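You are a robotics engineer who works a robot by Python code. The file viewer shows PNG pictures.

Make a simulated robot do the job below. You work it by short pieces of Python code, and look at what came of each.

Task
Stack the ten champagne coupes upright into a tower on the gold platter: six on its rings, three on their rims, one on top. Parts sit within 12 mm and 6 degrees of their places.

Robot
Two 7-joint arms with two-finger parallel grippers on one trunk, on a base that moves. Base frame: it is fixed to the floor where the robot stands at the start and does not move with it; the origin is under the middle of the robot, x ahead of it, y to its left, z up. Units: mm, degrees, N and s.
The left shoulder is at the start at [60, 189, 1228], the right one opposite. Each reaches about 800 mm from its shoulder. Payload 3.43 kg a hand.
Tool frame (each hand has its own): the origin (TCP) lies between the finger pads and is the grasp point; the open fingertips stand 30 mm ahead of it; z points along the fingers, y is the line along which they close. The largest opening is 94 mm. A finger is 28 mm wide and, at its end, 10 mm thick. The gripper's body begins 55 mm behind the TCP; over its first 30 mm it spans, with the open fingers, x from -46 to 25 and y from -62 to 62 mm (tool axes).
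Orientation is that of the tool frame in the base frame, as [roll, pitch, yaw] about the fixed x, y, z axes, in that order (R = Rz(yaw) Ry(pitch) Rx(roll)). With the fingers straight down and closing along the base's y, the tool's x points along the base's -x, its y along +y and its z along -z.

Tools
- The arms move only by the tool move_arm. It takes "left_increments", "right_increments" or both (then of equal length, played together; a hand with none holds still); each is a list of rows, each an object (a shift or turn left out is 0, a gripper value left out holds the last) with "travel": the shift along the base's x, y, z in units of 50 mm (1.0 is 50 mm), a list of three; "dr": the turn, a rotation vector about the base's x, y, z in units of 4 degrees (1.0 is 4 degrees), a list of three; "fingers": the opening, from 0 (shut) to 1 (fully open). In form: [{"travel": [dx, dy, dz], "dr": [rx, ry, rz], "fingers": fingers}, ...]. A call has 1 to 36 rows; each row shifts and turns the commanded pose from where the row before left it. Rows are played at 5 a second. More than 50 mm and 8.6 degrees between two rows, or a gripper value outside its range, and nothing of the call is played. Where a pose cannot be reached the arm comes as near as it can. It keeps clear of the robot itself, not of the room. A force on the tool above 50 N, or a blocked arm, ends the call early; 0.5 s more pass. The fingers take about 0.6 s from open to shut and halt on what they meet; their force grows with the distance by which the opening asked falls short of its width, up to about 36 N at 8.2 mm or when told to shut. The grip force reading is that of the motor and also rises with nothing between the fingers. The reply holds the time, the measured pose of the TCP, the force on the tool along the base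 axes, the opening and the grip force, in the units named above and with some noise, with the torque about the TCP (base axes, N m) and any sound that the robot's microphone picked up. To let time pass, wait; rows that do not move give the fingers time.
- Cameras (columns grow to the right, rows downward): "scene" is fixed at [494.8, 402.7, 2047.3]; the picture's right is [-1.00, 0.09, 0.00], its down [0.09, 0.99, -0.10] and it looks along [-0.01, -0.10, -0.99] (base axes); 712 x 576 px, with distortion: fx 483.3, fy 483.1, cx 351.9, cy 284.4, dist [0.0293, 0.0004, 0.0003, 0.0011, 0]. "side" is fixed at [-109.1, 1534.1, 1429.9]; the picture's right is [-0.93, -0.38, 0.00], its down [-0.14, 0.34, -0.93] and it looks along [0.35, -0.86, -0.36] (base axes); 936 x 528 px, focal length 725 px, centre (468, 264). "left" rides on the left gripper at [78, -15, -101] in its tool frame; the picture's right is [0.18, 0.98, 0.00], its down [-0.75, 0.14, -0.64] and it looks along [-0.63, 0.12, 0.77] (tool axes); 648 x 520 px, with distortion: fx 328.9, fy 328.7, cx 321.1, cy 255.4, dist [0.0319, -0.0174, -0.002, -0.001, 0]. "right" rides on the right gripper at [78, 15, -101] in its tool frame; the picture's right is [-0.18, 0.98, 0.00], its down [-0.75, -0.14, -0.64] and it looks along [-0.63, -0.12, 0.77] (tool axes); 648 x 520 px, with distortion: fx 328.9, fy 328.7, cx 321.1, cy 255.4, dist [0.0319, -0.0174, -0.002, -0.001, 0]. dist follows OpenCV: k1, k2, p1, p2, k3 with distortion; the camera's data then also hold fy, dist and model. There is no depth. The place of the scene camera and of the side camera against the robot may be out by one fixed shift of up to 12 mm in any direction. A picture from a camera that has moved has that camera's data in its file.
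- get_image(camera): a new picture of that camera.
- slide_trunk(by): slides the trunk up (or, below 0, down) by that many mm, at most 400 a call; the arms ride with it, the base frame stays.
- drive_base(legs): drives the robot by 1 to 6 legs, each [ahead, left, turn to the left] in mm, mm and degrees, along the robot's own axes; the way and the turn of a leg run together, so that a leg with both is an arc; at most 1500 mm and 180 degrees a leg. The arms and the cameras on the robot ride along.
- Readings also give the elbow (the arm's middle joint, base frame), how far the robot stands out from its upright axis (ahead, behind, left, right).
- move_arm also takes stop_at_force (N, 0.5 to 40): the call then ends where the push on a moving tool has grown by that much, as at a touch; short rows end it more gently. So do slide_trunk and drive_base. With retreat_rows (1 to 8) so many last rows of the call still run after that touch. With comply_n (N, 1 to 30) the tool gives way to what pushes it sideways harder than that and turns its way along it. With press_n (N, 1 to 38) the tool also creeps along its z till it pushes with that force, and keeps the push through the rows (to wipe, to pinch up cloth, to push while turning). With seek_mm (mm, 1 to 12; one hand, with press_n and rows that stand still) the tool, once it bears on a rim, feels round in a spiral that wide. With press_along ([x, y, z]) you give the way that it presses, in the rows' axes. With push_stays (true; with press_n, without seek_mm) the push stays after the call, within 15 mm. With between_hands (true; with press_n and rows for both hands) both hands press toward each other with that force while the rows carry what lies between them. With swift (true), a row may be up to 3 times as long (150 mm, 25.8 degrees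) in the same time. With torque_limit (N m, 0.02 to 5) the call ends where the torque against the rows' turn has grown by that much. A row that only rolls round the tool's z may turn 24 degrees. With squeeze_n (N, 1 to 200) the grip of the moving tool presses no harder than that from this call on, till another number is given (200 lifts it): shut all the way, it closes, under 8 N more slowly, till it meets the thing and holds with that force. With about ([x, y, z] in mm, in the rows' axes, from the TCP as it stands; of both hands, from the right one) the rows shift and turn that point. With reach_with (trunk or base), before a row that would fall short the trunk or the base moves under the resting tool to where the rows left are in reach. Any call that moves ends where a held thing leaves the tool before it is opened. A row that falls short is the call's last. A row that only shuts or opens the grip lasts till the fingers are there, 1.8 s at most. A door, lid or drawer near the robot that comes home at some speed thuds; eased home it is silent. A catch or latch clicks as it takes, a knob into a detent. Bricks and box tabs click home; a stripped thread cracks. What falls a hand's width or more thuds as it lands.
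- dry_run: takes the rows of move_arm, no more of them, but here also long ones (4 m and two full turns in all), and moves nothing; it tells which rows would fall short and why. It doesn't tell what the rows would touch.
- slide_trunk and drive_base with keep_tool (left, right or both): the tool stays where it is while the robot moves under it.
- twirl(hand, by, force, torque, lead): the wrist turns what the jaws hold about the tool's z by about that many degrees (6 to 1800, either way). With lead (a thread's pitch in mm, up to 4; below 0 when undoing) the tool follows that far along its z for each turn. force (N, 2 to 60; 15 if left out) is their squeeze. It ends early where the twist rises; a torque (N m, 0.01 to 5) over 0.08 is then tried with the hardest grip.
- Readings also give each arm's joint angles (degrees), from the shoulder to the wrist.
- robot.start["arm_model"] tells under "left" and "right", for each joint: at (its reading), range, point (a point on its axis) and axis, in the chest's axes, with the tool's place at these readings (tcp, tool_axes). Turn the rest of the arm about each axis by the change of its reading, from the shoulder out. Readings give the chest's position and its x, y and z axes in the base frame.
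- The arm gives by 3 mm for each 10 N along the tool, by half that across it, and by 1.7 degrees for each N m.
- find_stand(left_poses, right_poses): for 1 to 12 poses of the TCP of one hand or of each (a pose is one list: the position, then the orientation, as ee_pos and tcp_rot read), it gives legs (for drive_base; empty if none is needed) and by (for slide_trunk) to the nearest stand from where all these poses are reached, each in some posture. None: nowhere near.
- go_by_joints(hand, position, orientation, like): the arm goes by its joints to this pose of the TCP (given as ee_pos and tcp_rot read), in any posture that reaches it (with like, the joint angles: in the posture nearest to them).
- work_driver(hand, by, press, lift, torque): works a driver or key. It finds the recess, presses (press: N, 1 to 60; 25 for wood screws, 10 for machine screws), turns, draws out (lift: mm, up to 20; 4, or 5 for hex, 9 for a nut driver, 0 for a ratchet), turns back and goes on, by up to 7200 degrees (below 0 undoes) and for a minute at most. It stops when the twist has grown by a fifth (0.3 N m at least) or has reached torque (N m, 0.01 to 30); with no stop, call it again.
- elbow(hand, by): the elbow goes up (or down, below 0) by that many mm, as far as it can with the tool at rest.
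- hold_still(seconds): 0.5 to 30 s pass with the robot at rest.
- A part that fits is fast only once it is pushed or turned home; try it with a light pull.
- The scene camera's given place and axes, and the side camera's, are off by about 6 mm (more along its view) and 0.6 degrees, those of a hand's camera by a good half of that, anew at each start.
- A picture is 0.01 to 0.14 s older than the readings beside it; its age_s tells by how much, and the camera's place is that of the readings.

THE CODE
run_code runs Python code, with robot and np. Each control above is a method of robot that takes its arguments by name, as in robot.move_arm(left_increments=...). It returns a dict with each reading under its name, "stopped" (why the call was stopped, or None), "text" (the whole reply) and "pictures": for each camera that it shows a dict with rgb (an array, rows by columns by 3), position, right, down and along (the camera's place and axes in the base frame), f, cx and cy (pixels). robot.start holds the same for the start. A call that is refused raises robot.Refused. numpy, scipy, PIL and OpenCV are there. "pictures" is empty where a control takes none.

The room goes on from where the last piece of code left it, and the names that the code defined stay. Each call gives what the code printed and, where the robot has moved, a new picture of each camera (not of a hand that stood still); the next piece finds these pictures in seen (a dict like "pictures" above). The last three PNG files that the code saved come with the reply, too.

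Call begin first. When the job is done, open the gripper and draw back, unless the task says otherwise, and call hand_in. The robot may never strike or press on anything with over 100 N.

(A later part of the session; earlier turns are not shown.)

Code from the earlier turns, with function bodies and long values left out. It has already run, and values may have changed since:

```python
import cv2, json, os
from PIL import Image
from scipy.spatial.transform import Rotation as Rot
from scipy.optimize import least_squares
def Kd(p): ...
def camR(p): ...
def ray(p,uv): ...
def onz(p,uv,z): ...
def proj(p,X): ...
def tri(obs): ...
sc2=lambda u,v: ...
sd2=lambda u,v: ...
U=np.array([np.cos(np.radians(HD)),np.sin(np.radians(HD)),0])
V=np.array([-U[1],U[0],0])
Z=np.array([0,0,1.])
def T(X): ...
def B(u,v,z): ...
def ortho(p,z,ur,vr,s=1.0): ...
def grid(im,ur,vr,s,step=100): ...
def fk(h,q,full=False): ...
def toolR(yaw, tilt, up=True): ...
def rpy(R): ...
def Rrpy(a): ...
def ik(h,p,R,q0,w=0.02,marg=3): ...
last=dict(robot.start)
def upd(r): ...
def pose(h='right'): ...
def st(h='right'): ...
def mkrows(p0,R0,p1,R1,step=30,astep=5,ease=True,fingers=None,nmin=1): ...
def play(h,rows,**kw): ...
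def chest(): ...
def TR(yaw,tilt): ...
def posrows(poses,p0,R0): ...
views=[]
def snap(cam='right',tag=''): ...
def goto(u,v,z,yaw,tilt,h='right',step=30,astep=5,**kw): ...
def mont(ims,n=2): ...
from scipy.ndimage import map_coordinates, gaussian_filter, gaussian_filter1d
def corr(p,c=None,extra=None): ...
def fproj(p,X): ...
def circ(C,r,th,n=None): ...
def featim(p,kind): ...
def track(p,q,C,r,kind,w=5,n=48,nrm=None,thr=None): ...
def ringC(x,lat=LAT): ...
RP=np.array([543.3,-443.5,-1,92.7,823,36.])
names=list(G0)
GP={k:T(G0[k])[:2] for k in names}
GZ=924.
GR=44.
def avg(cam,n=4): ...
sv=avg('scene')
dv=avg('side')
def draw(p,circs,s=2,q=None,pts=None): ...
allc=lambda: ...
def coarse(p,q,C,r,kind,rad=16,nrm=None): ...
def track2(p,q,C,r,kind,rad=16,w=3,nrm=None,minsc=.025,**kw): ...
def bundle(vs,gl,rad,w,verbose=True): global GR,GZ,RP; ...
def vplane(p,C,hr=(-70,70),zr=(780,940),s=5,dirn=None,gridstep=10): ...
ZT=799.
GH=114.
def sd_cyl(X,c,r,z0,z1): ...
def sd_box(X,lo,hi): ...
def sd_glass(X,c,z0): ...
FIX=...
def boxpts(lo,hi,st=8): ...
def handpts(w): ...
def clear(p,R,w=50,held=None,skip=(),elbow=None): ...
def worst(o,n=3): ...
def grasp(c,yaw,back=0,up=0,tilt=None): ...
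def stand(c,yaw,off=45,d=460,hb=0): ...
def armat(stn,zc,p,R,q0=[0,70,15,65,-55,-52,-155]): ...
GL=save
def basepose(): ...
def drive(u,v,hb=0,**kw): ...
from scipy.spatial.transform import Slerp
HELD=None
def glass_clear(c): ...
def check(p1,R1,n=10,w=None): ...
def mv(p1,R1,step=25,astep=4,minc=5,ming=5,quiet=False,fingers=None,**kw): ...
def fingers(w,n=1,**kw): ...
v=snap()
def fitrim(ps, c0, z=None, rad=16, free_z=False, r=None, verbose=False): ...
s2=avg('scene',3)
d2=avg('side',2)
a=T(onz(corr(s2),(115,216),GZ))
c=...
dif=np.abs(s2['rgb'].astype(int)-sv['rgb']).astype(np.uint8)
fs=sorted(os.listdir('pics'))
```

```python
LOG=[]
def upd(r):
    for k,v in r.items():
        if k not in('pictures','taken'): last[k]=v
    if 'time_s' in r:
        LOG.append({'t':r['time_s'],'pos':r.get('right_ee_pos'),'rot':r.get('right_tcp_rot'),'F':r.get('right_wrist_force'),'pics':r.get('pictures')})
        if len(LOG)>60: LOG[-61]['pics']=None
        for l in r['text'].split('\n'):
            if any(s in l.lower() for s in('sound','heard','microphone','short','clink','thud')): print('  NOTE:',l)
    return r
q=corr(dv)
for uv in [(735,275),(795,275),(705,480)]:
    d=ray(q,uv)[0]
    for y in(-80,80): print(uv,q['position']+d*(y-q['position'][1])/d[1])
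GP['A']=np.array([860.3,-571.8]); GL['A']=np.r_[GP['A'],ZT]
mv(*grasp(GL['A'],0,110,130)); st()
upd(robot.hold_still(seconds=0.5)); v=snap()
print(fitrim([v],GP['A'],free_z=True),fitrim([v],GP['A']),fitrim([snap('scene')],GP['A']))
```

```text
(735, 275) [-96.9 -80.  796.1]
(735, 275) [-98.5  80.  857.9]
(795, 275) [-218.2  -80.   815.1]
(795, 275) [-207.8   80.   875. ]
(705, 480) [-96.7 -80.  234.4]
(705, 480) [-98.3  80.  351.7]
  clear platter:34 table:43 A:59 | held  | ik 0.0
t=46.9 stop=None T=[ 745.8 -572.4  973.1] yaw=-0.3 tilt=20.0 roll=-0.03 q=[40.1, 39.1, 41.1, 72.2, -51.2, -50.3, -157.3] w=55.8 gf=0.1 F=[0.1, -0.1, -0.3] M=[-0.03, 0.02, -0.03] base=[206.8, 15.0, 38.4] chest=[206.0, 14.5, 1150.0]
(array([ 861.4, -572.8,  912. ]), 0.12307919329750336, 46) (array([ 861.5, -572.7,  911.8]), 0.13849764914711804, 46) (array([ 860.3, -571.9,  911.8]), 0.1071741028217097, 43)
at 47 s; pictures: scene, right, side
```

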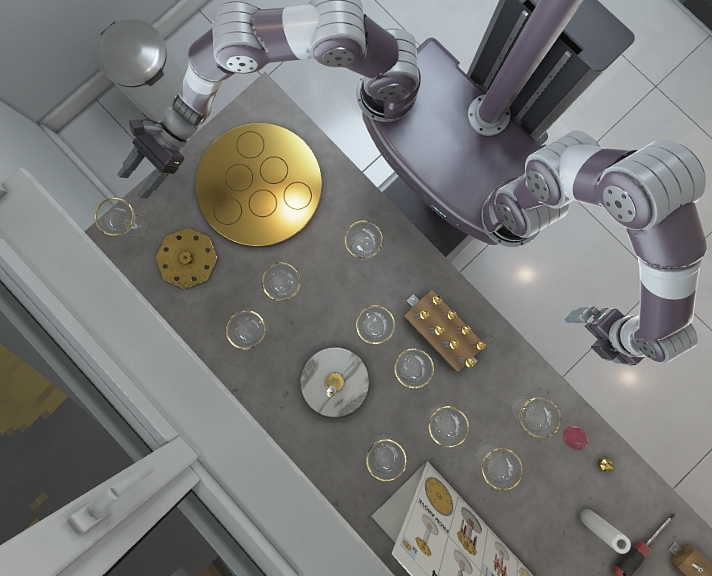

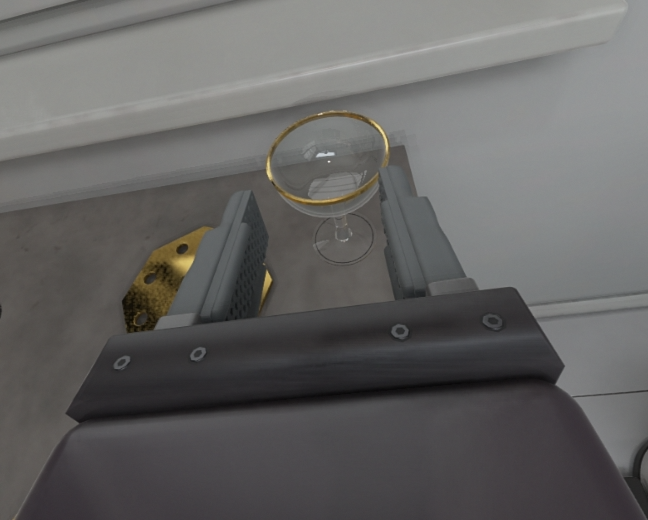

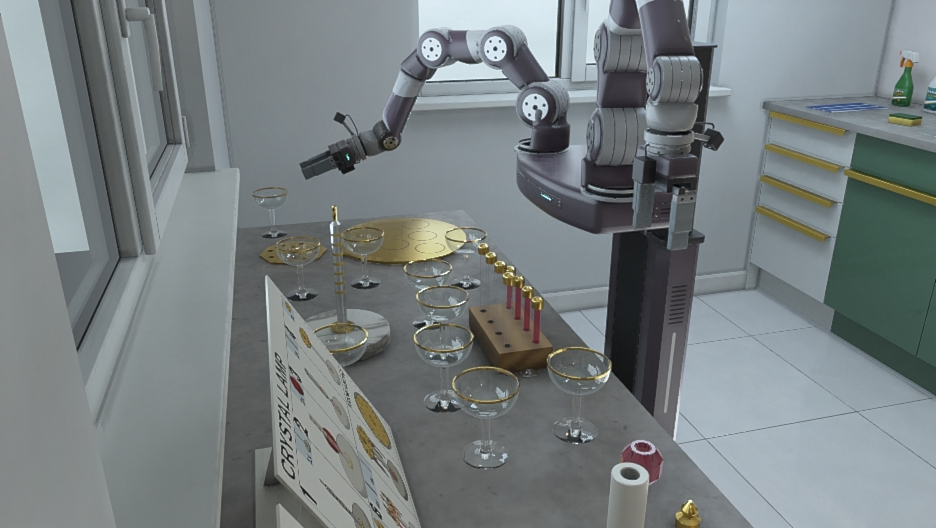

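```python
GP['A']=np.array([861.2,-572.5]); GL['A']=np.r_[GP['A'],ZT]
mv(*grasp(GL['A'],0,150,130))
drive(212,-125)
mv(*grasp(GL['A'],0,85,60)); 
mv(*grasp(GL['A'],0,70,8),step=15); st()
upd(robot.hold_still(seconds=0.5)); v=snap()
print(fitrim([snap('scene')],GP['A']),fitrim([v],GP['A']))
Image.fromarray(np.hstack([draw(v,[(B(*GP['A'],GZ),GR),(B(*GP['A'],ZT+2),32)],2)[:800,200:1100],vplane(v,B(*GP['A'],0))])).save('m.png')
```

```text
clear A:63 platter:140 oct:146 | held  | ik 0.0
base [ 210.8 -124.9    0.3]
  clear A:18 platter:71 oct:79 | held  | ik 0.0
  clear A:16 platter:25 table:27 | held  | ik 0.0
t=53.1 stop=None T=[ 785.3 -571.6  851.5] yaw=0.1 tilt=20.1 roll=-0.10 q=[39.3, 59.8, 42.3, 57.3, -46.5, -54.8, -164.1] w=55.8 gf=0.1 F=[-0.5, 0.0, -0.3] M=[-0.02, -0.01, 0.01] base=[241.6, 31.8, 38.3] chest=[242.8, 32.4, 1151.6]
(array([ 860.4, -571.9,  911.8]), 0.14809577020378112, 40) (None, None, 0)
at 54 s; pictures: scene, right, left, side, m.png
```

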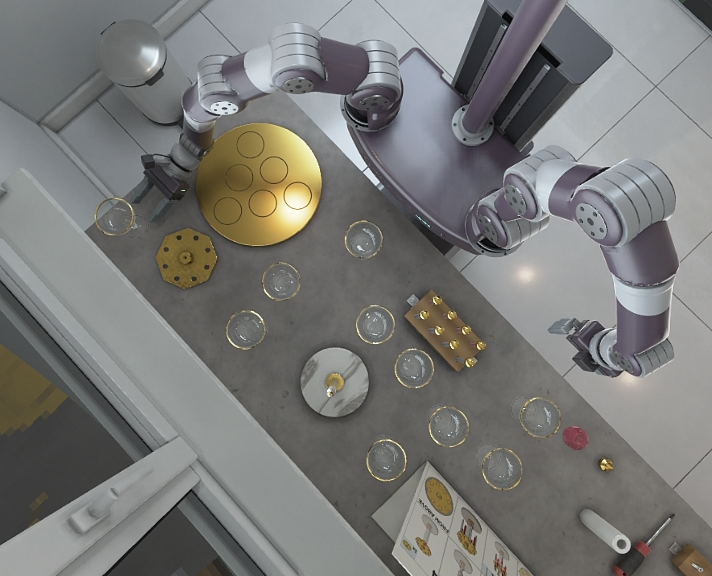

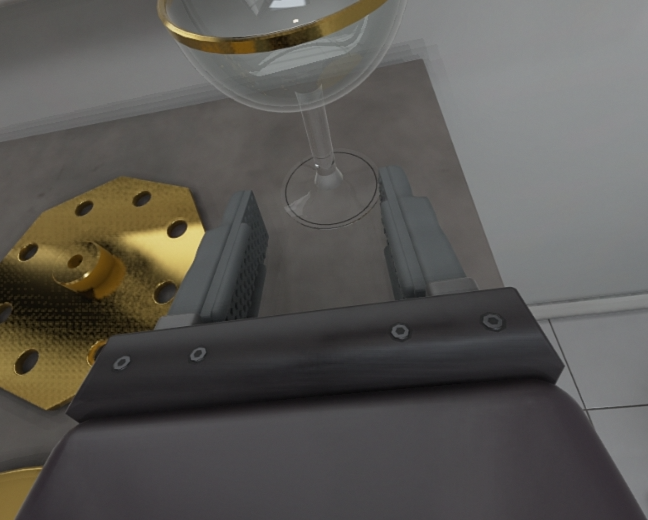

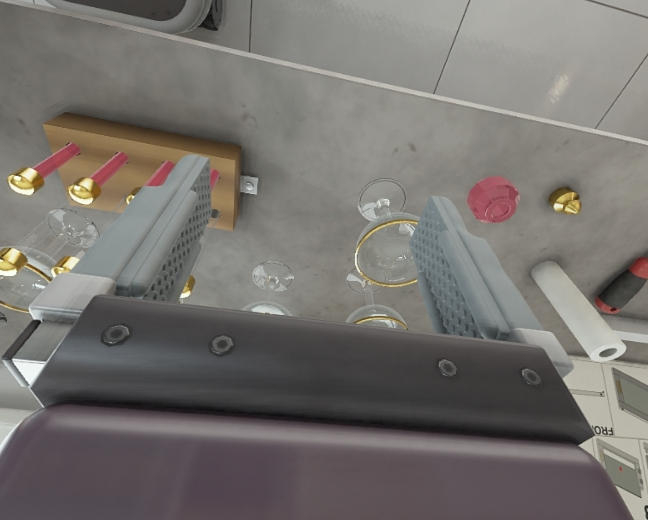

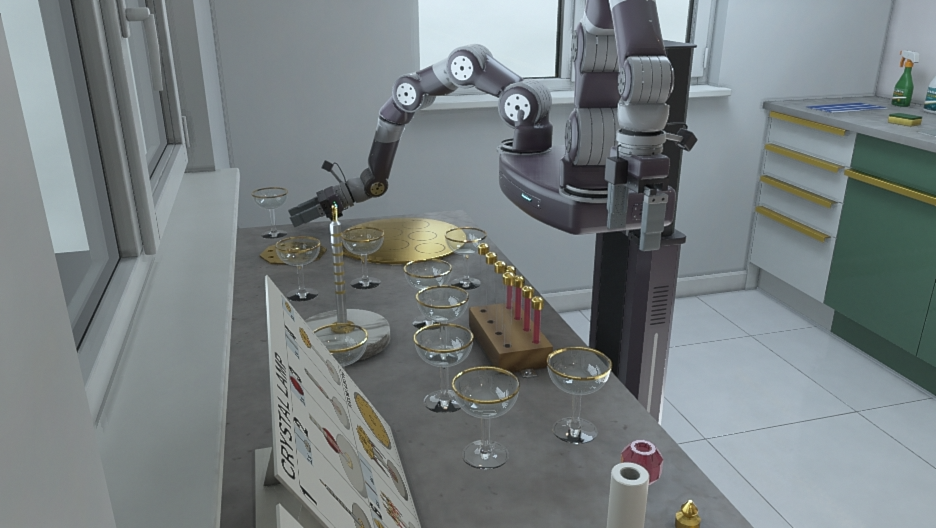

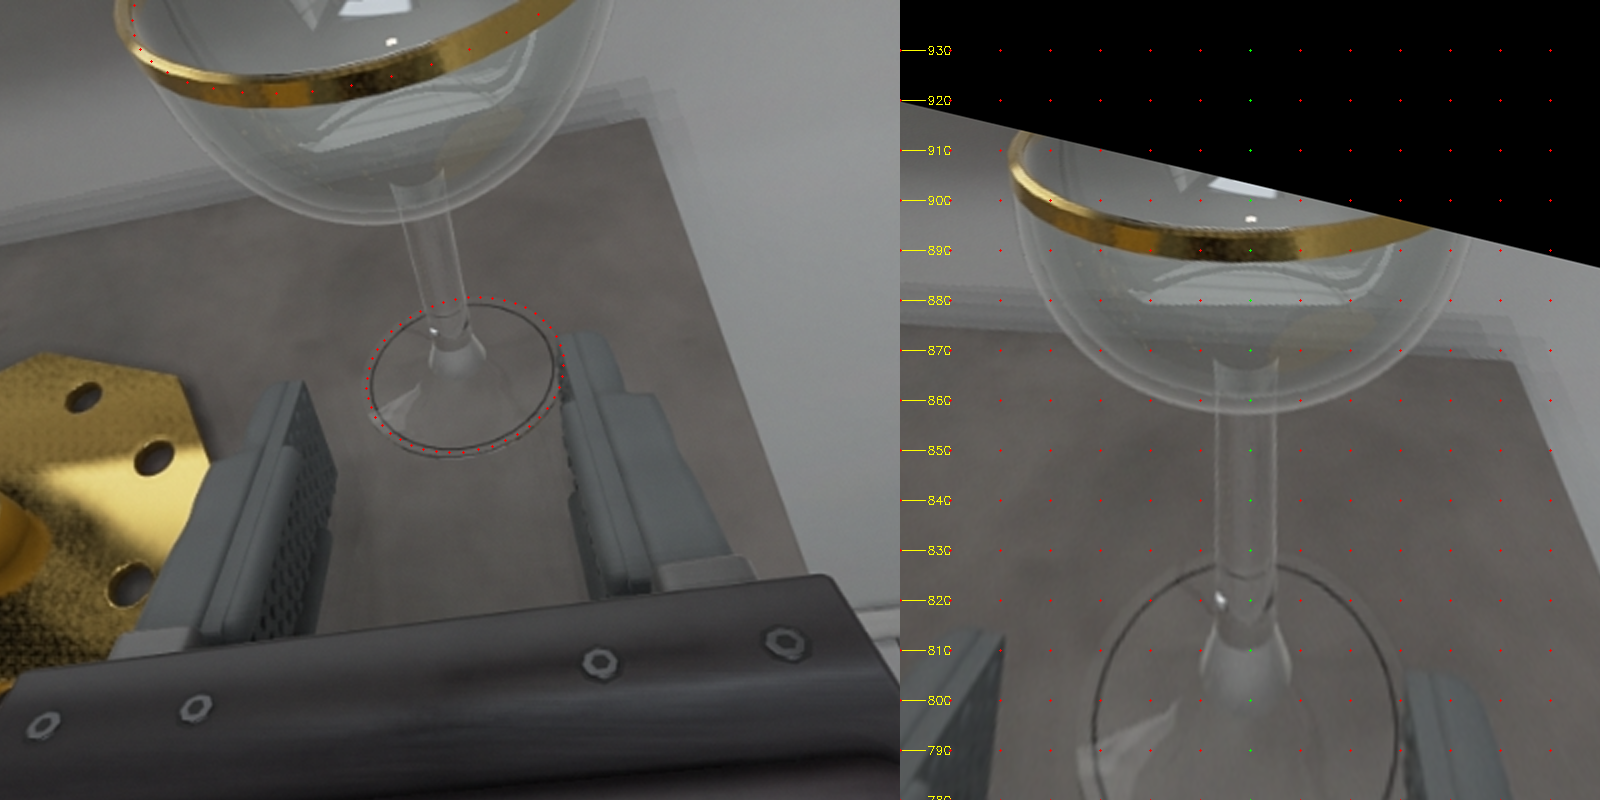

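```python
def meas(n=3):
    ps=[];Rs=[];Fs=[]
    for i in range(n):
        upd(robot.move_arm(right_increments=[{}])); p,R=pose(); ps.append(p); Rs.append(R); Fs.append(last['right_wrist_force'])
    p=np.mean(ps,0); R=Rot.from_matrix(Rs).mean().as_matrix()
    last['right_ee_pos']=p; last['right_tcp_rot']=rpy(R); last['Fm']=np.mean(Fs,0)
    return p,R
def fine(p1,R1,tol=.5,atol=.25,it=3):
    for i in range(it+1):
        p,R=meas(); e=p1-p; a=Rot.from_matrix(R1@R.T).as_rotvec(degrees=True)
        print('  fine err',T(e).round(2).tolist(),T(a).round(2).tolist())
        if (np.linalg.norm(e)<tol and np.linalg.norm(a)<atol) or i==it: break
        assert np.linalg.norm(e)<8
        play('right',mkrows(p,R,p1,R1,2,1,ease=False,nmin=2)+[{}])
GP['A']=np.array([861.0,-571.8]); GL['A']=np.r_[GP['A'],ZT]
g=grasp(GL['A'],0)
mv(*g,step=10,stop_at_force=5); st(); fine(*g); v=snap()
print(fitrim([snap('scene')],GP['A'],rad=3))
Image.fromarray(np.hstack([draw(v,[(B(*GP['A'],GZ),GR),(B(*GP['A'],ZT+2),32),(B(*GP['A'],841),6)],2)[:800,:],cv2.resize(snap('side')['rgb'][140:260,230:400],None,fx=6.6667,fy=6.6667,interpolation=cv2.INTER_CUBIC)[:800,:800]])).save('m.png')
```

```text
clear A:10 table:19 oct:21 | held  | ik 0.0
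t=57.1 stop=None T=[ 854.8 -573.5  843.5] yaw=0.1 tilt=19.9 roll=0.17 q=[34.0, 73.2, 30.9, 44.1, -47.1, -45.6, -155.9] w=55.8 gf=0.3 F=[0.3, -0.2, -0.6] M=[0.03, -0.03, -0.01] base=[241.6, 31.8, 38.3] chest=[242.9, 32.6, 1151.6]
  fine err [1.72, 1.79, -0.89] [0.17, 0.1, -0.16]
  fine err [-1.9, -1.73, -0.06] [0.17, 0.1, -0.16]
  fine err [0.87, 0.07, 1.61] [-0.21, -0.3, 0.5]
  fine err [0.06, 0.5, -1.39] [0.1, 0.0, -0.25]
(array([ 860.1, -571.9,  911.8]), 0.14298401979015146, 44)
at 63 s; pictures: scene, right, side
```

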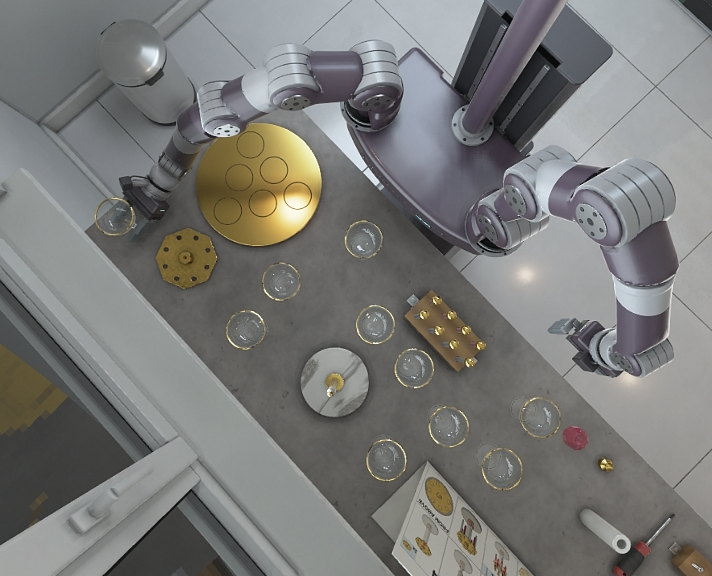

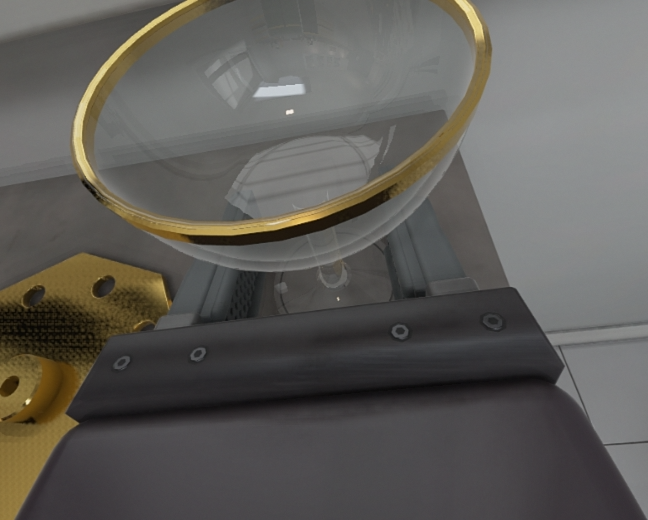

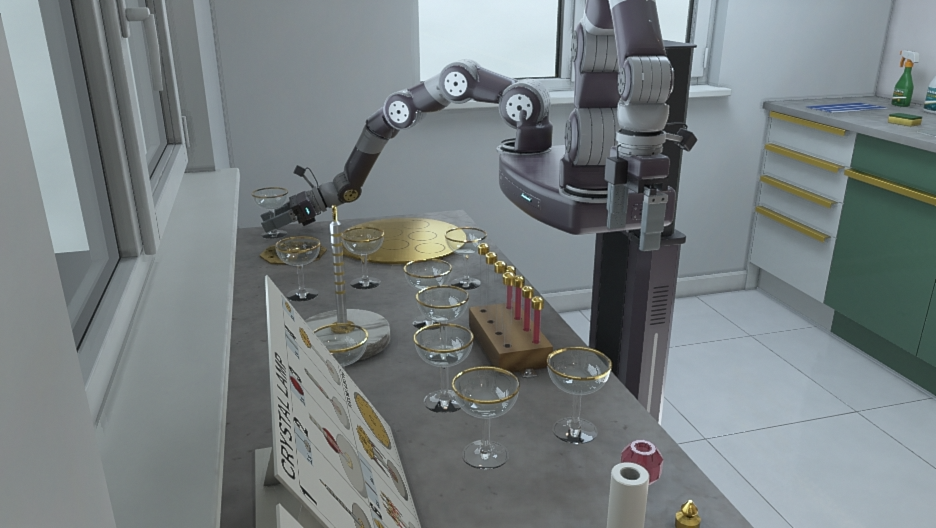

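```python
def goldmask(p):
    if '_gm' not in p:
        a=gaussian_filter(p['rgb'].astype(float),(.8,.8,0)); p['_gm']=((a[...,0]+a[...,1])/2-a[...,2])/(a.mean(-1)+8)
    return p['_gm']
def band_edges(p,q,C,nrm=None,w=14,n=90,thr=.16):
    # both edges of the gold band along image normals; returns theta, mid, normal, width
    th=np.linspace(0,2*np.pi,n,endpoint=False); a=fproj(q,circ(C,GR,th,nrm)); t=fproj(q,circ(C,GR,th+.01,nrm))-a; t/=np.linalg.norm(t,axis=1)[:,None]; nn=np.c_[t[:,1],-t[:,0]]
    s=np.arange(-w-14,w+14.01,.25); f=goldmask(p); pts=a[:,None]+s[None,:,None]*nn[:,None]
    prof=map_coordinates(f,[pts[...,1],pts[...,0]],order=1,cval=np.nan); out=[]
    for i in range(n):
        pr=prof[i]; g=np.nan_to_num(pr,nan=1)>thr; e=np.flatnonzero(np.diff(np.r_[0,g,0].astype(int))).reshape(-1,2)
        best=None
        for j0,j1 in e:
            if j0==0 or j1>=len(s) or np.isnan(pr[j0:j1]).any() or j1-j0<12: continue
            mid=(s[j0]+s[j1-1])/2
            if abs(mid)<w and (best is None or abs(mid)<abs(best[0])): best=(mid,s[j1-1]-s[j0])
        if best: out.append((th[i],*(a[i]+nn[i]*best[0]),*nn[i],best[1]))
    out=np.array(out).reshape(-1,6); return out[:,0],out[:,1:3],out[:,3:5],out[:,5]
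def fitnear(p,c0,tilt=False,w=16,show=False):
    q=corr(p,extra=p.get('ex')); x=np.r_[c0,0,0].astype(float)
    nr=lambda x:(lambda n:n/np.linalg.norm(n))(Z+np.radians(x[3])*U+np.radians(x[4])*V)
    for ww in (w,8,5):
        th,m,nn,wd=band_edges(p,q,B(*x[:3]),nr(x),ww)
        if len(th)<15: return None
        def f(y):
            y=y if tilt else np.r_[y,0,0]
            return ((fproj(q,circ(B(*y[:3]),GR,th,nr(y)))-m)*nn).sum(1)
        s=least_squares(f,x if tilt else x[:3],loss='soft_l1',f_scale=.5); x[:len(s.x)]=s.x
    if show: Image.fromarray(draw(p,[(B(*x[:3]),GR,nr(x))],2,pts=m)[:700]).save('m.png')
    return x,round(float(np.median(abs(s.fun))),2),len(th)
with np.printoptions(precision=2):
    print(fitnear(v,[*GP['A'],GZ]),fitnear(v,[*GP['A'],GZ],True,show=True)); print(T(v['tool'][0]))
    p,R=v['tool']; x=fitnear(v,[*GP['A'],GZ])[0]; print('rim in tool',R.T@(B(*x[:3])-p))
```

```text
(array([ 859.97, -572.49,  912.22,    0.  ,    0.  ]), 0.37, 61) (array([ 859.92, -572.47,  912.29,   -0.01,    0.15]), 0.38, 61)
[ 856.24 -572.3   844.1 ]
rim in tool [ 65.29   0.33 -19.79]
at 63 s; pictures: m.png
```

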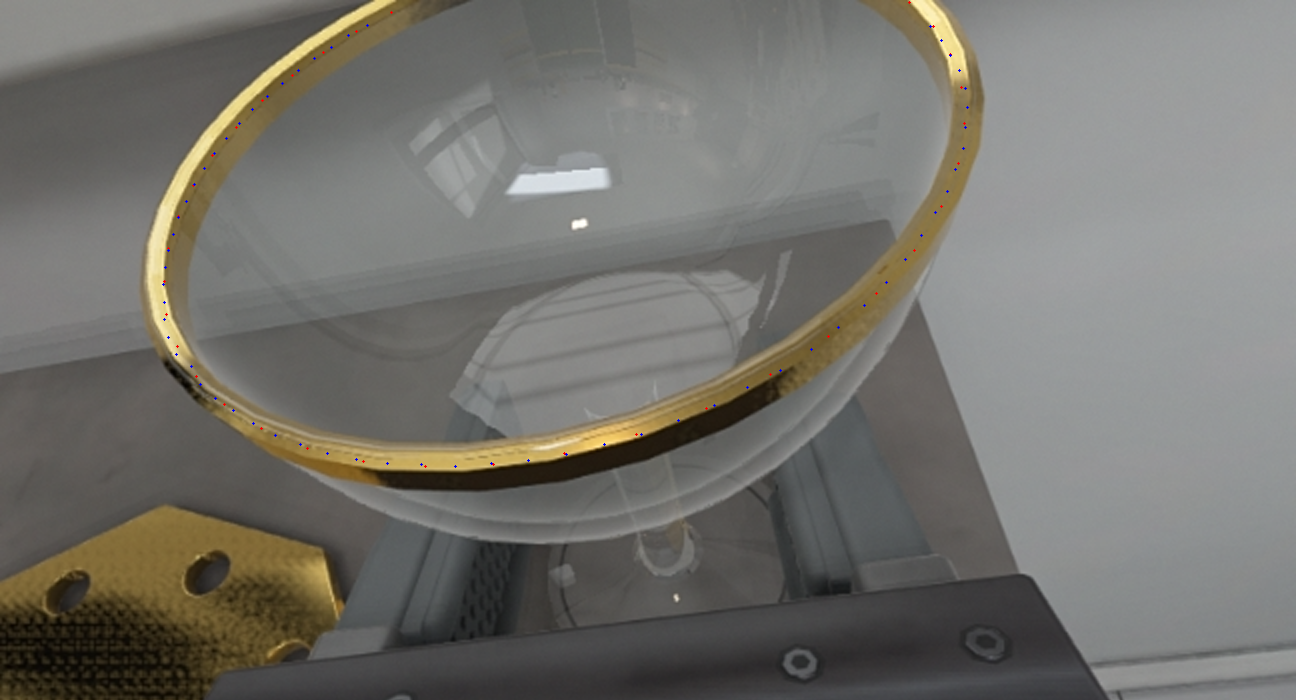

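```python
RIMH=GZ-ZT
def inhand(show=False,tilt=True):
    v=snap(); p,R=v['tool']; x0=T(p+R@RIMT); o=fitnear(v,x0,tilt,show=show); x=o[0]
    n=Z+np.radians(x[3])*U+np.radians(x[4])*V; n/=np.linalg.norm(n); C=B(*x[:3])
    with np.printoptions(precision=2): print('  rim',x,o[1:],'tool',R.T@(C-p),'axis',np.round(R.T@n,3).tolist())
    return R.T@(C-p),R.T@n,x,v
RIMT=np.array([65.3,0.3,-19.8])
def close():
    w0=last['right_grip_width']
    rows=[{'fingers':w/94} for w in np.r_[np.linspace(w0,22,3)[1:],18,15,12,9,6,3,0,0]]
    r=upd(robot.move_arm(right_increments=rows,squeeze_n=15)); st(); return r
close(); meas(); print(last['Fm']); o=inhand()
p,R=pose(); play('right',mkrows(p,R,p+[0,0,25],R,5)); st(); meas(); print(last['Fm']); o=inhand(True)
```

```text
t=66.8 stop=None T=[ 855.7 -572.3  843.2] yaw=0.1 tilt=20.0 roll=0.00 q=[34.0, 73.0, 30.9, 44.2, -47.3, -45.4, -155.6] w=16.2 gf=12.5 F=[-0.5, 1.0, 0.3] M=[0.02, 0.01, 0.0] base=[241.6, 31.8, 38.3] chest=[242.7, 32.7, 1151.6]
[-0.2  0.6  0.7]
  rim [ 859.49 -571.66  912.42   -0.05    0.11] (0.37, 62) tool [ 66.35  -0.67 -20.11] axis [0.939, -0.002, -0.343]
t=69.5 stop=None T=[ 856.2 -573.8  869.7] yaw=0.1 tilt=20.0 roll=-0.03 q=[33.9, 67.3, 32.7, 47.8, -47.4, -45.1, -155.3] w=16.2 gf=12.6 F=[0.9, 0.9, -0.8] M=[0.02, 0.01, 0.0] base=[241.6, 31.8, 38.3] chest=[243.0, 32.6, 1151.6]
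[ 0.1 -0.2 -0.6]
  rim [ 861.56 -570.14  937.13    0.01    0.13] (0.37, 63) tool [ 65.34  -3.61 -18.14] axis [0.94, -0.003, -0.342]
at 70 s; pictures: scene, right, side, m.png
```

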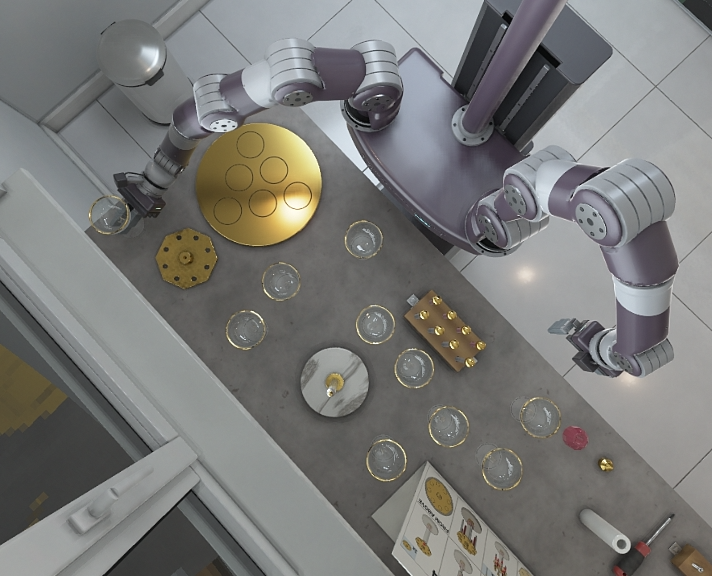

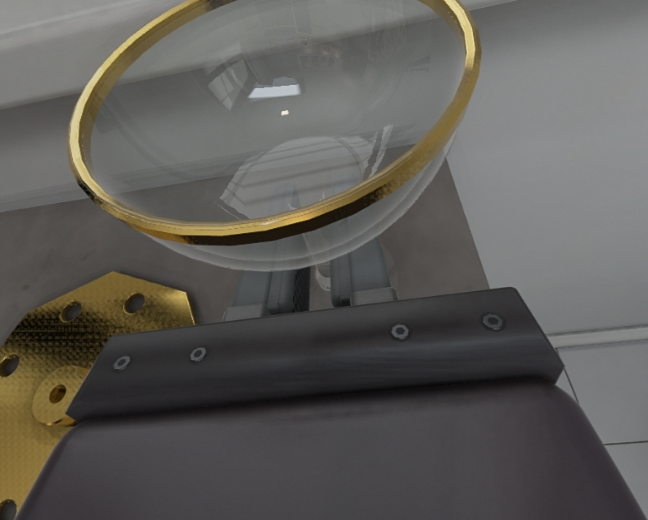

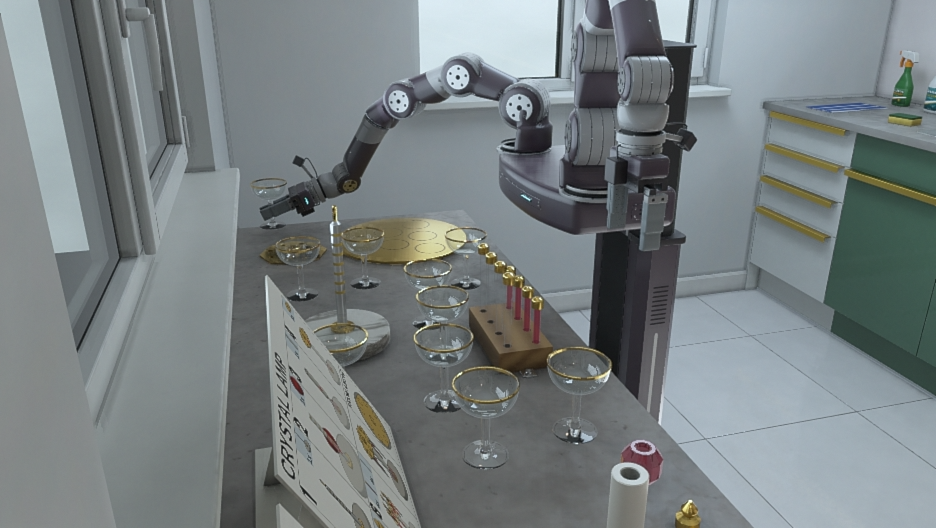

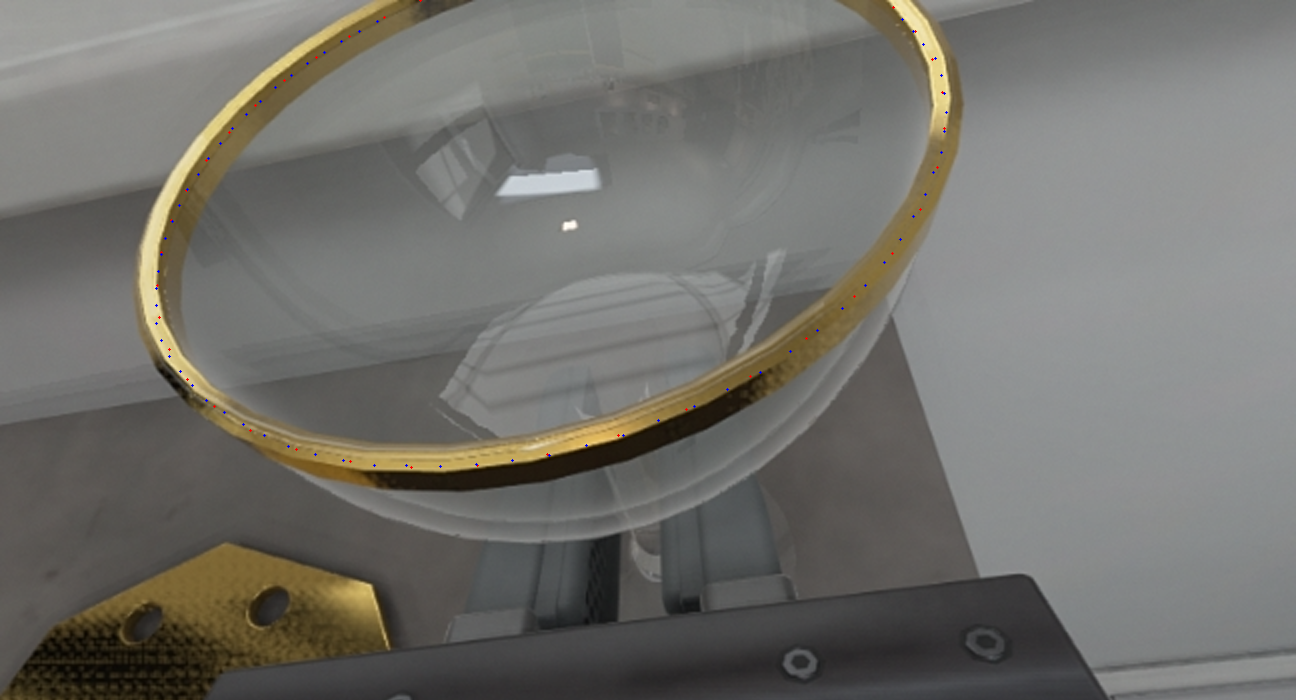

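```python
A_=[];Rs=[]
for p in views+[v]:
    P0,R0=p['tool']; A_.append(R0.T@(p['position']-P0)); Rs.append(R0.T@camR(p).T)
print(np.round(A_,2).tolist()); CT=np.median(A_,0); CRm=Rot.from_matrix(Rs).mean().as_matrix(); print(CT.round(2).tolist(),CRm.round(4).tolist())
def attool(p,P0,R0):
    q={k:x for k,x in p.items() if k!='ex'}; q['position']=P0+R0@CT; q['right'],q['down'],q['along']=(R0@CRm).T; q['tool']=(P0,R0); return q
def toolplane(p,x,s=10):
    q=corr(attool(p,np.zeros(3),np.eye(3))); ys=np.arange(-35,35,1/s); zs=np.arange(40,-45,-1/s); yy,zz=np.meshgrid(ys,zs)
    uv=fproj(q,np.stack([0*yy+x,yy,zz],-1)).astype(np.float32); im=cv2.remap(p['rgb'],uv[...,0],uv[...,1],cv2.INTER_CUBIC)
    im=np.clip((im.astype(float)-20)*1.9,0,255).astype(np.uint8)
    for y in range(-30,35,5):
        for z in range(-40,40,10): cv2.circle(im,(int((y+35)*s),int((40-z)*s)),2 if y==0 or z==0 else 1,(255,0,0) if y else (0,255,0),-1)
    return im
v2=avg('right',3)
Image.fromarray(np.hstack([toolplane(v2,14),toolplane(v2,-14)])).save('m.png')
for p in (v,o[3],v2):
    P0,R0=pose(); q=attool(p,P0,R0); x=fitnear(q,T(P0+R0@RIMT),True)[0]; print((R0.T@(B(*x[:3])-P0)).round(2).tolist())
```

```text
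[[78.63, 12.98, -99.26], [77.03, 12.66, -98.35], [76.36, 12.93, -100.28], [79.95, 15.43, -99.47], [78.24, 13.41, -99.31], [77.85, 12.7, -98.81], [78.16, 16.01, -99.29], [78.12, 15.23, -99.7], [77.71, 13.15, -100.52], [76.77, 13.19, -99.04], [77.08, 13.37, -100.43]]
[77.85, 13.19, -99.31] [[-0.1841, -0.7539, -0.6306], [0.9829, -0.1407, -0.1188], [0.0009, -0.6417, 0.7669]]
[66.18, -0.09, -18.77]
[65.87, -1.68, -18.07]
[65.87, -1.67, -18.09]
at 70 s; pictures: m.png
```

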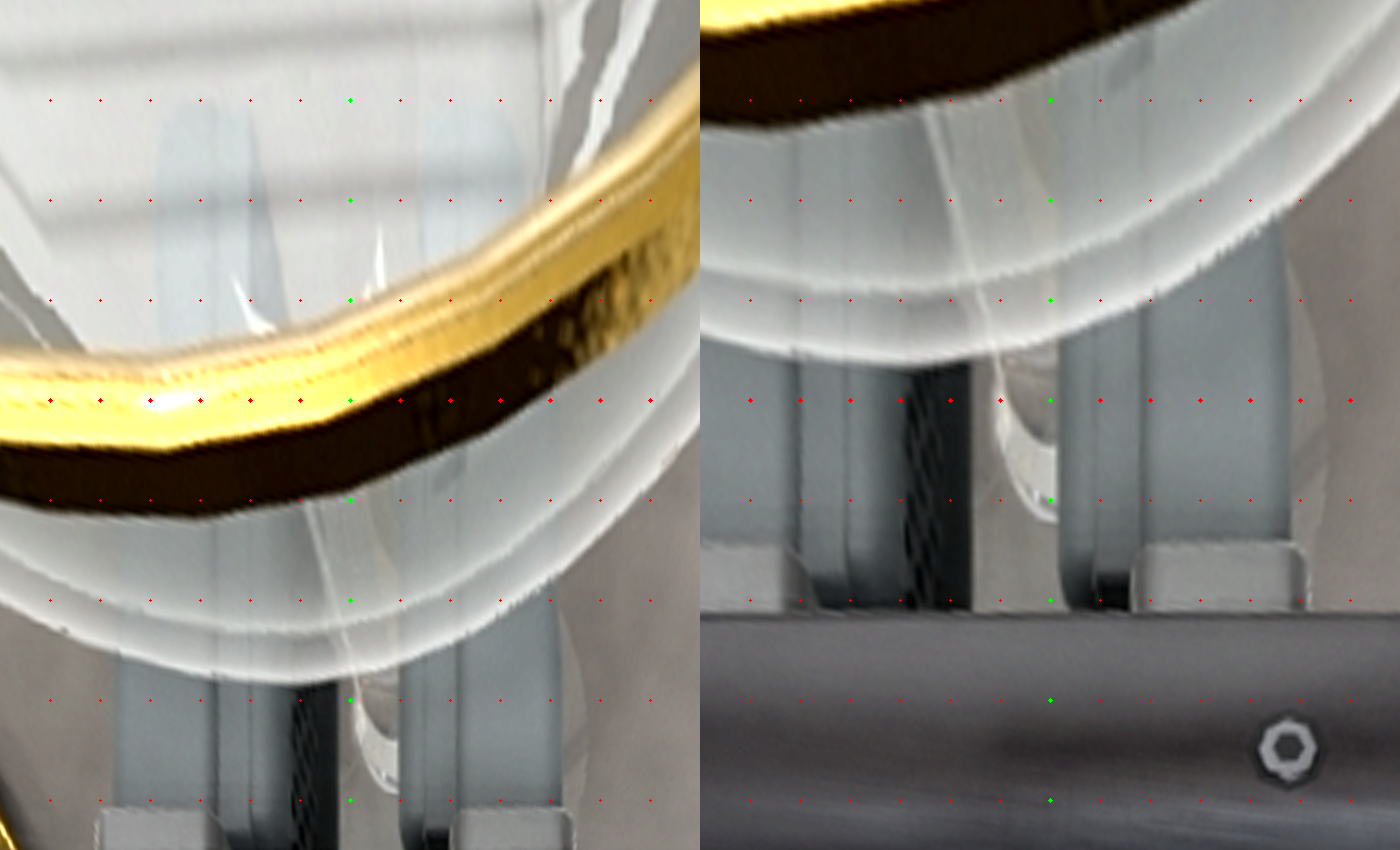

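```python
HELD='A'
P0,R0=pose(); q=attool(v2,P0,R0); x=fitnear(q,T(P0+R0@RIMT),True)[0]; RIMT=R0.T@(B(*x[:3])-P0)
n=Z+np.radians(x[3])*U+np.radians(x[4])*V; AXT=R0.T@n; HOFF=RIMT-AXT*RIMH
with np.printoptions(precision=2):
    for i in range(4):
        upd(robot.move_arm(right_increments=[{}])); a=LOG[-1]['pics']['right']; b=snap(); P0,R0=pose()
        print(T(P0),T(a['position']-R0@CT),T(b['position']-R0@CT))
c=GL['A']+[0,0,0]
mv(*grasp(c,0,40,70),step=15,ming=3)
mv(*grasp([700,-500,808],0,0,90))
st()
```

```text
Traceback (most recent call last):
  File "code25", line 7, in <module>
    upd(robot.move_arm(right_increments=[{}])); a=LOG[-1]['pics']['right']; b=snap(); P0,R0=pose()
                                                  ~~~~~~~~~~~~~~~^^^^^^^^^
KeyError: 'right'
at 71 s; pictures: scene, side
```

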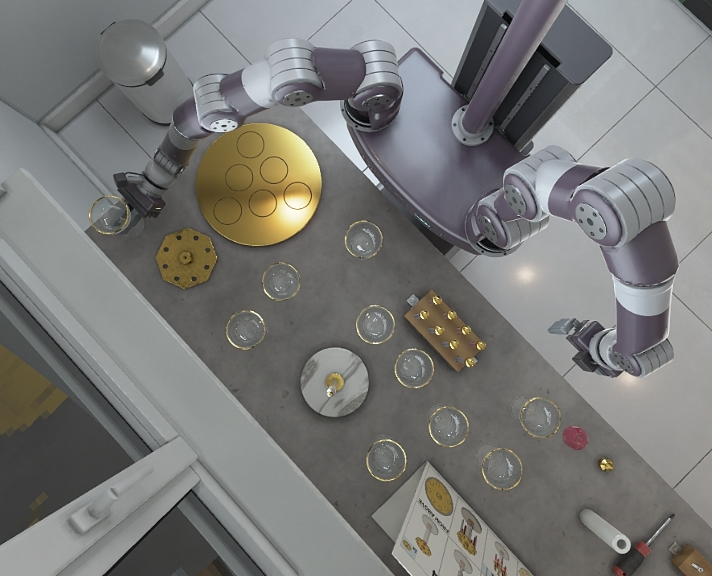

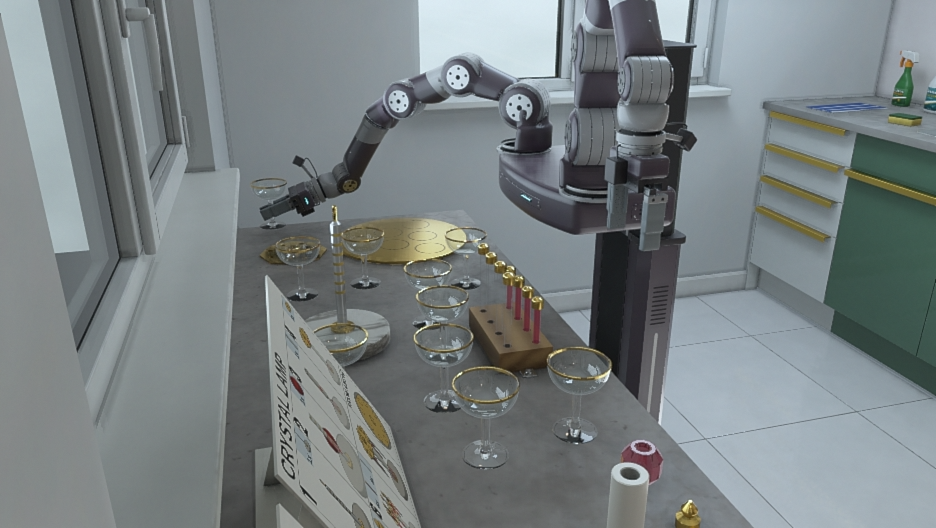

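```python
c=GL['A']
mv(*grasp(c,0,40,90),step=15,ming=3)
drive(100,70); st()
mv(*grasp([659,-434,808],0,0,60)); st()
def camtool(p):
    R0=camR(p).T@CRm.T; return p['position']-R0@CT,R0
def probe(tag=''):
    upd(robot.move_arm(right_increments=[{}])); b=snap(); P0,R0=pose(); Pc,Rc=camtool(b)
    s=fitrim([snap('scene')],T(Pc+Rc@RIMT),z=(Pc+Rc@RIMT)[2],rad=3)
    with np.printoptions(precision=2): print(tag,'read',T(P0),'cam',T(Pc),'diff',T(Pc-P0),'rot',T(Rot.from_matrix(Rc@R0.T).as_rotvec(degrees=True)),'scene-cam',None if s[0] is None else (s[0]-T(Pc+Rc@RIMT))[:2])
    return b
probe();probe()
for d in [(0,2,0),(0,2,0),(0,2,0),(0,-2,0),(0,-2,0),(0,-2,0),(2,0,0),(2,0,0),(2,0,0),(-2,0,0),(-2,0,0),(-2,0,0),(0,0,-2),(0,0,-2),(0,0,-2)]:
    upd(robot.move_arm(right_increments=[{'travel':list(B(*d)/100)}]*2)); probe(d)
```

```text
clear oct:40 sill:43 table:46 | held sill:23 table:26 oct:54 | ik 0.0
base [99.5 71.1  0.3]
t=74.7 stop=None T=[ 705. -376.  933.] yaw=-0.1 tilt=19.7 roll=0.24 q=[36.6, 48.4, 41.1, 62.2, -47.7, -49.0, -158.3] w=16.2 gf=11.9 F=[-0.8, -1.2, -1.5] M=[-0.02, 0.03, -0.01] base=[30.0, 114.0, 38.7] chest=[34.1, 117.4, 1149.9]
  clear platter:79 table:88 C:90 | held platter:59 oct:68 table:68 | ik 0.0
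t=76.9 stop=None T=[ 654.1 -433.   910.7] yaw=0.3 tilt=20.1 roll=-0.21 q=[46.7, 52.3, 40.0, 60.7, -58.5, -53.2, -155.3] w=16.2 gf=12.5 F=[0.4, 0.0, -1.0] M=[-0.02, -0.01, 0.01] base=[30.0, 114.0, 38.7] chest=[34.2, 115.4, 1151.5]
 read [ 654.05 -433.02  910.7 ] cam [ 653.38 -434.32  910.77] diff [-0.68 -1.3   0.07] rot [-0.05  0.11 -0.04] scene-cam [-2.46 -0.78]
 read [ 654.05 -433.02  910.7 ] cam [ 653.33 -434.4   910.88] diff [-0.73 -1.38  0.18] rot [-0.05  0.1  -0.04] scene-cam [-2.97 -1.22]
(0, 2, 0) read [ 654.33 -431.71  911.  ] cam [ 654.49 -430.96  909.74] diff [ 0.16  0.75 -1.26] rot [ 0.06  0.08 -0.01] scene-cam [-3.53 -2.43]
(0, 2, 0) read [ 654.08 -429.6   910.9 ] cam [ 652.92 -428.4   911.19] diff [-1.16  1.2   0.29] rot [ 0.01  0.1  -0.08] scene-cam [-1.69 -1.3 ]
(0, 2, 0) read [ 654.42 -427.71  911.2 ] cam [ 654.05 -426.97  911.69] diff [-0.37  0.74  0.49] rot [-0.01  0.01  0.08] scene-cam [-2.54 -0.65]
(0, -2, 0) read [ 653.9  -428.05  910.3 ] cam [ 653.68 -428.19  910.89] diff [-0.22 -0.14  0.59] rot [-0.01  0.1  -0.01] scene-cam [-3.25 -2.26]
(0, -2, 0) read [ 654.64 -431.31  911.1 ] cam [ 652.62 -431.68  910.76] diff [-2.02 -0.37 -0.34] rot [0.02 0.13 0.08] scene-cam [-1.97 -1.18]
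(0, -2, 0) read [ 653.51 -435.01  910.9 ] cam [ 654.69 -433.6   910.37] diff [ 1.19  1.41 -0.53] rot [0.04 0.13 0.14] scene-cam [-3.76 -1.46]
(2, 0, 0) read [ 656.59 -433.36  909.6 ] cam [ 656.48 -432.49  910.75] diff [-0.11  0.87  1.15] rot [ 0.01  0.06 -0.04] scene-cam [-4.24 -2.2 ]
(2, 0, 0) read [ 658.71 -432.61  911.4 ] cam [ 656.58 -432.63  911.25] diff [-2.13 -0.02 -0.15] rot [ 0.01  0.05 -0.11] scene-cam [-1.73 -1.27]
(2, 0, 0) read [ 660.79 -433.36  911.1 ] cam [ 660.5  -433.13  911.07] diff [-0.29  0.24 -0.03] rot [0.01 0.03 0.16] scene-cam [-3.18 -1.1 ]
(-2, 0, 0) read [ 658.42 -433.79  912.1 ] cam [ 658.64 -433.82  911.48] diff [ 0.22 -0.03 -0.62] rot [-0.07  0.01  0.  ] scene-cam [-3.62 -0.76]
(-2, 0, 0) read [ 656.17 -433.41  910.9 ] cam [ 655.76 -433.46  910.48] diff [-0.4  -0.05 -0.42] rot [0.04 0.12 0.09] scene-cam [-2.9  -1.16]
(-2, 0, 0) read [ 654.57 -432.53  911.6 ] cam [ 654.29 -433.47  909.93] diff [-0.27 -0.94 -1.67] rot [ 0.1   0.01 -0.06] scene-cam [-2.84 -1.59]
(0, 0, -2) read [ 655.78 -433.74  910.  ] cam [ 653.69 -433.51  908.54] diff [-2.09  0.23 -1.46] rot [ 0.01 -0.02 -0.07] scene-cam [-2.13 -1.47]
(0, 0, -2) read [ 654.46 -435.25  907.3 ] cam [ 653.69 -434.44  907.73] diff [-0.77  0.81  0.43] rot [0.04 0.07 0.14] scene-cam [-2.45 -0.33]
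(0, 0, -2) read [ 654.95 -433.34  904.6 ] cam [ 654.14 -432.58  904.21] diff [-0.81  0.77 -0.39] rot [ 0.11  0.1  -0.04] scene-cam [-2.5  -1.69]
at 93 s; pictures: scene, right, left, side
```

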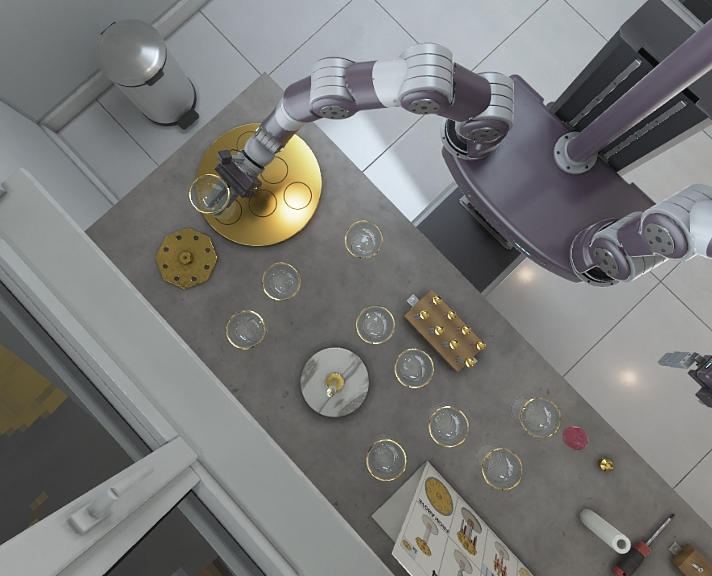

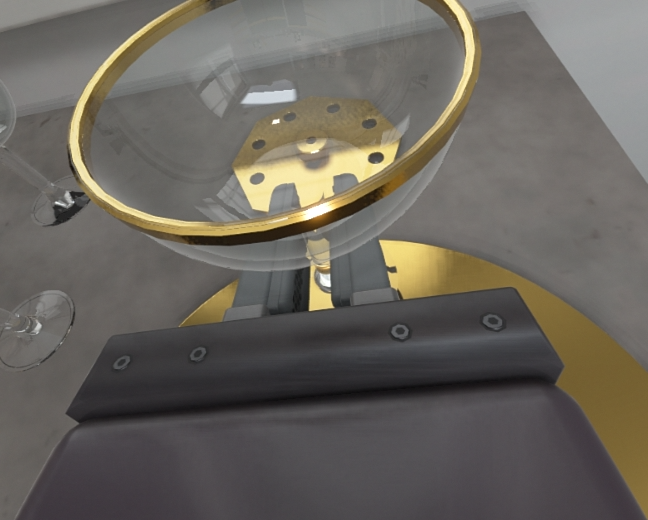

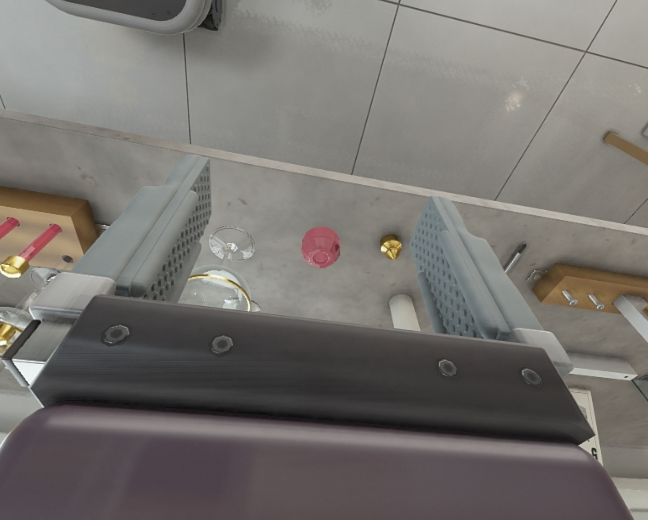

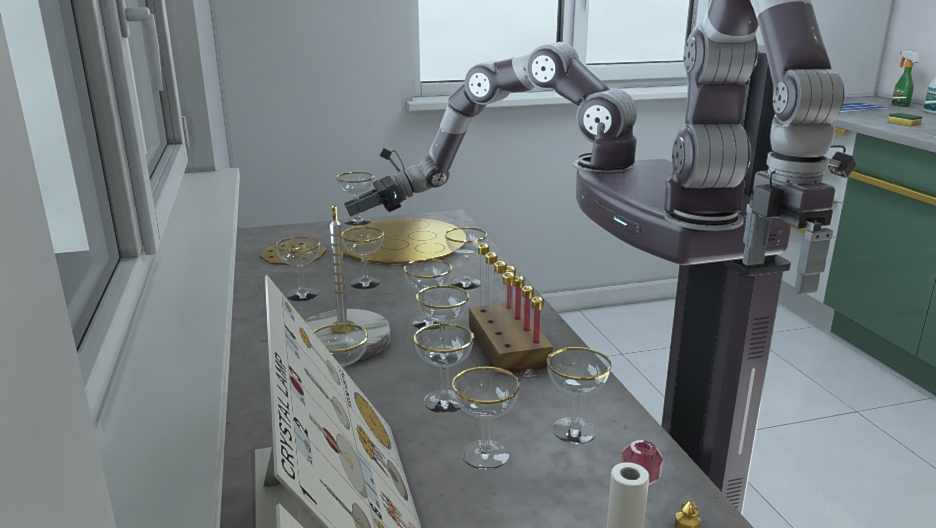

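```python
def hidden(uv):
    # gripper body region in the right picture
    return uv[:,1]>345-(uv[:,0]-100)*0.118-14
PLACED={}   # name -> rim centre (table frame)
def locate(v,rings=range(6),rims=(),show=False,rad=5):
    q0=corr(v); ex=np.zeros(6); rc=ringC(RP)
    for rd in (rad,2):
        q=corr(v,extra=ex); obs=[]
        for i in rings:
            o=track2(v,q,rc[i],RP[5],'ring',rd,3,minsc=.012)
            if o:
                ok=~hidden(o[1]); obs.append((i,rc[i],RP[5])+tuple(a[ok] for a in o))
        for k in rims:
            C=B(*PLACED[k]) if k in PLACED else B(*GP[k],GZ)
            d=np.linalg.norm(C-q['position'])
            if (C-q['position'])@q['along']<25: continue
            o=band_edges(v,q,C,None,rd+2)[:3] if d<220 else track2(v,q,C,GR,'rim',rd,3)
            if o and len(o[0])>8: obs.append((k,C,GR)+tuple(o))
        def f(x,split=False):
            q=corr(v,extra=x); out=[((fproj(q,circ(C,r,th))-m)*nn).sum(1) for k,C,r,th,m,nn in obs]
            if split: return out
            res=np.concatenate(out+[np.zeros(0)]); res=np.sign(res)*np.sqrt(np.log1p((res/.4)**2))*.6
            return np.r_[res,x/np.array([.7]*3+[.07]*3)]
        s=least_squares(f,ex); ex=s.x
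    v['ex']=ex
    with np.printoptions(precision=2): print('  locate',ex,' '.join(f"{o[0]}:{np.median(abs(e)):.2f}({len(e)})" for o,e in zip(obs,f(ex,True)) if len(e)))
    if show: Image.fromarray(draw(v,[(o[1],o[2]) for o in obs],2,q=corr(v,extra=ex),pts=np.vstack([o[4] for o in obs]+[np.zeros((0,2))]))[:720]).save('m.png')
    return ex
def heldrim(v,guess=None):
    Pc,Rc=camtool(v); o=fitnear(v,T(Pc+Rc@RIMT),True); x=o[0]
    with np.printoptions(precision=2): print('  held rim',x,o[1:])
    return x
SP=94.5
RPs=RP.copy(); RPs[3]=SP; L1=T(ringC(RPs)); print(L1)
mv(*grasp(L1[0],0,70,60)); v=snap(); locate(v,show=True); x=heldrim(v)
```

```text
[[ 660.2 -434.1  808.5]
 [ 579.3 -385.2  808.5]
 [ 577.4 -479.7  808.5]
 [ 498.4 -336.3  808.5]
 [ 496.5 -430.8  808.5]
 [ 494.6 -525.3  808.5]]
  clear platter:72 table:81 oct:90 | held platter:52 table:61 oct:65 | ik 0.0
  locate [ 0.11  0.51  0.04 -0.02  0.01 -0.  ] 0:0.50(21)
  held rim [ 589.16 -432.3   980.34    0.05    0.35] (0.39, 56)
at 94 s; pictures: scene, right, side, m.png
```

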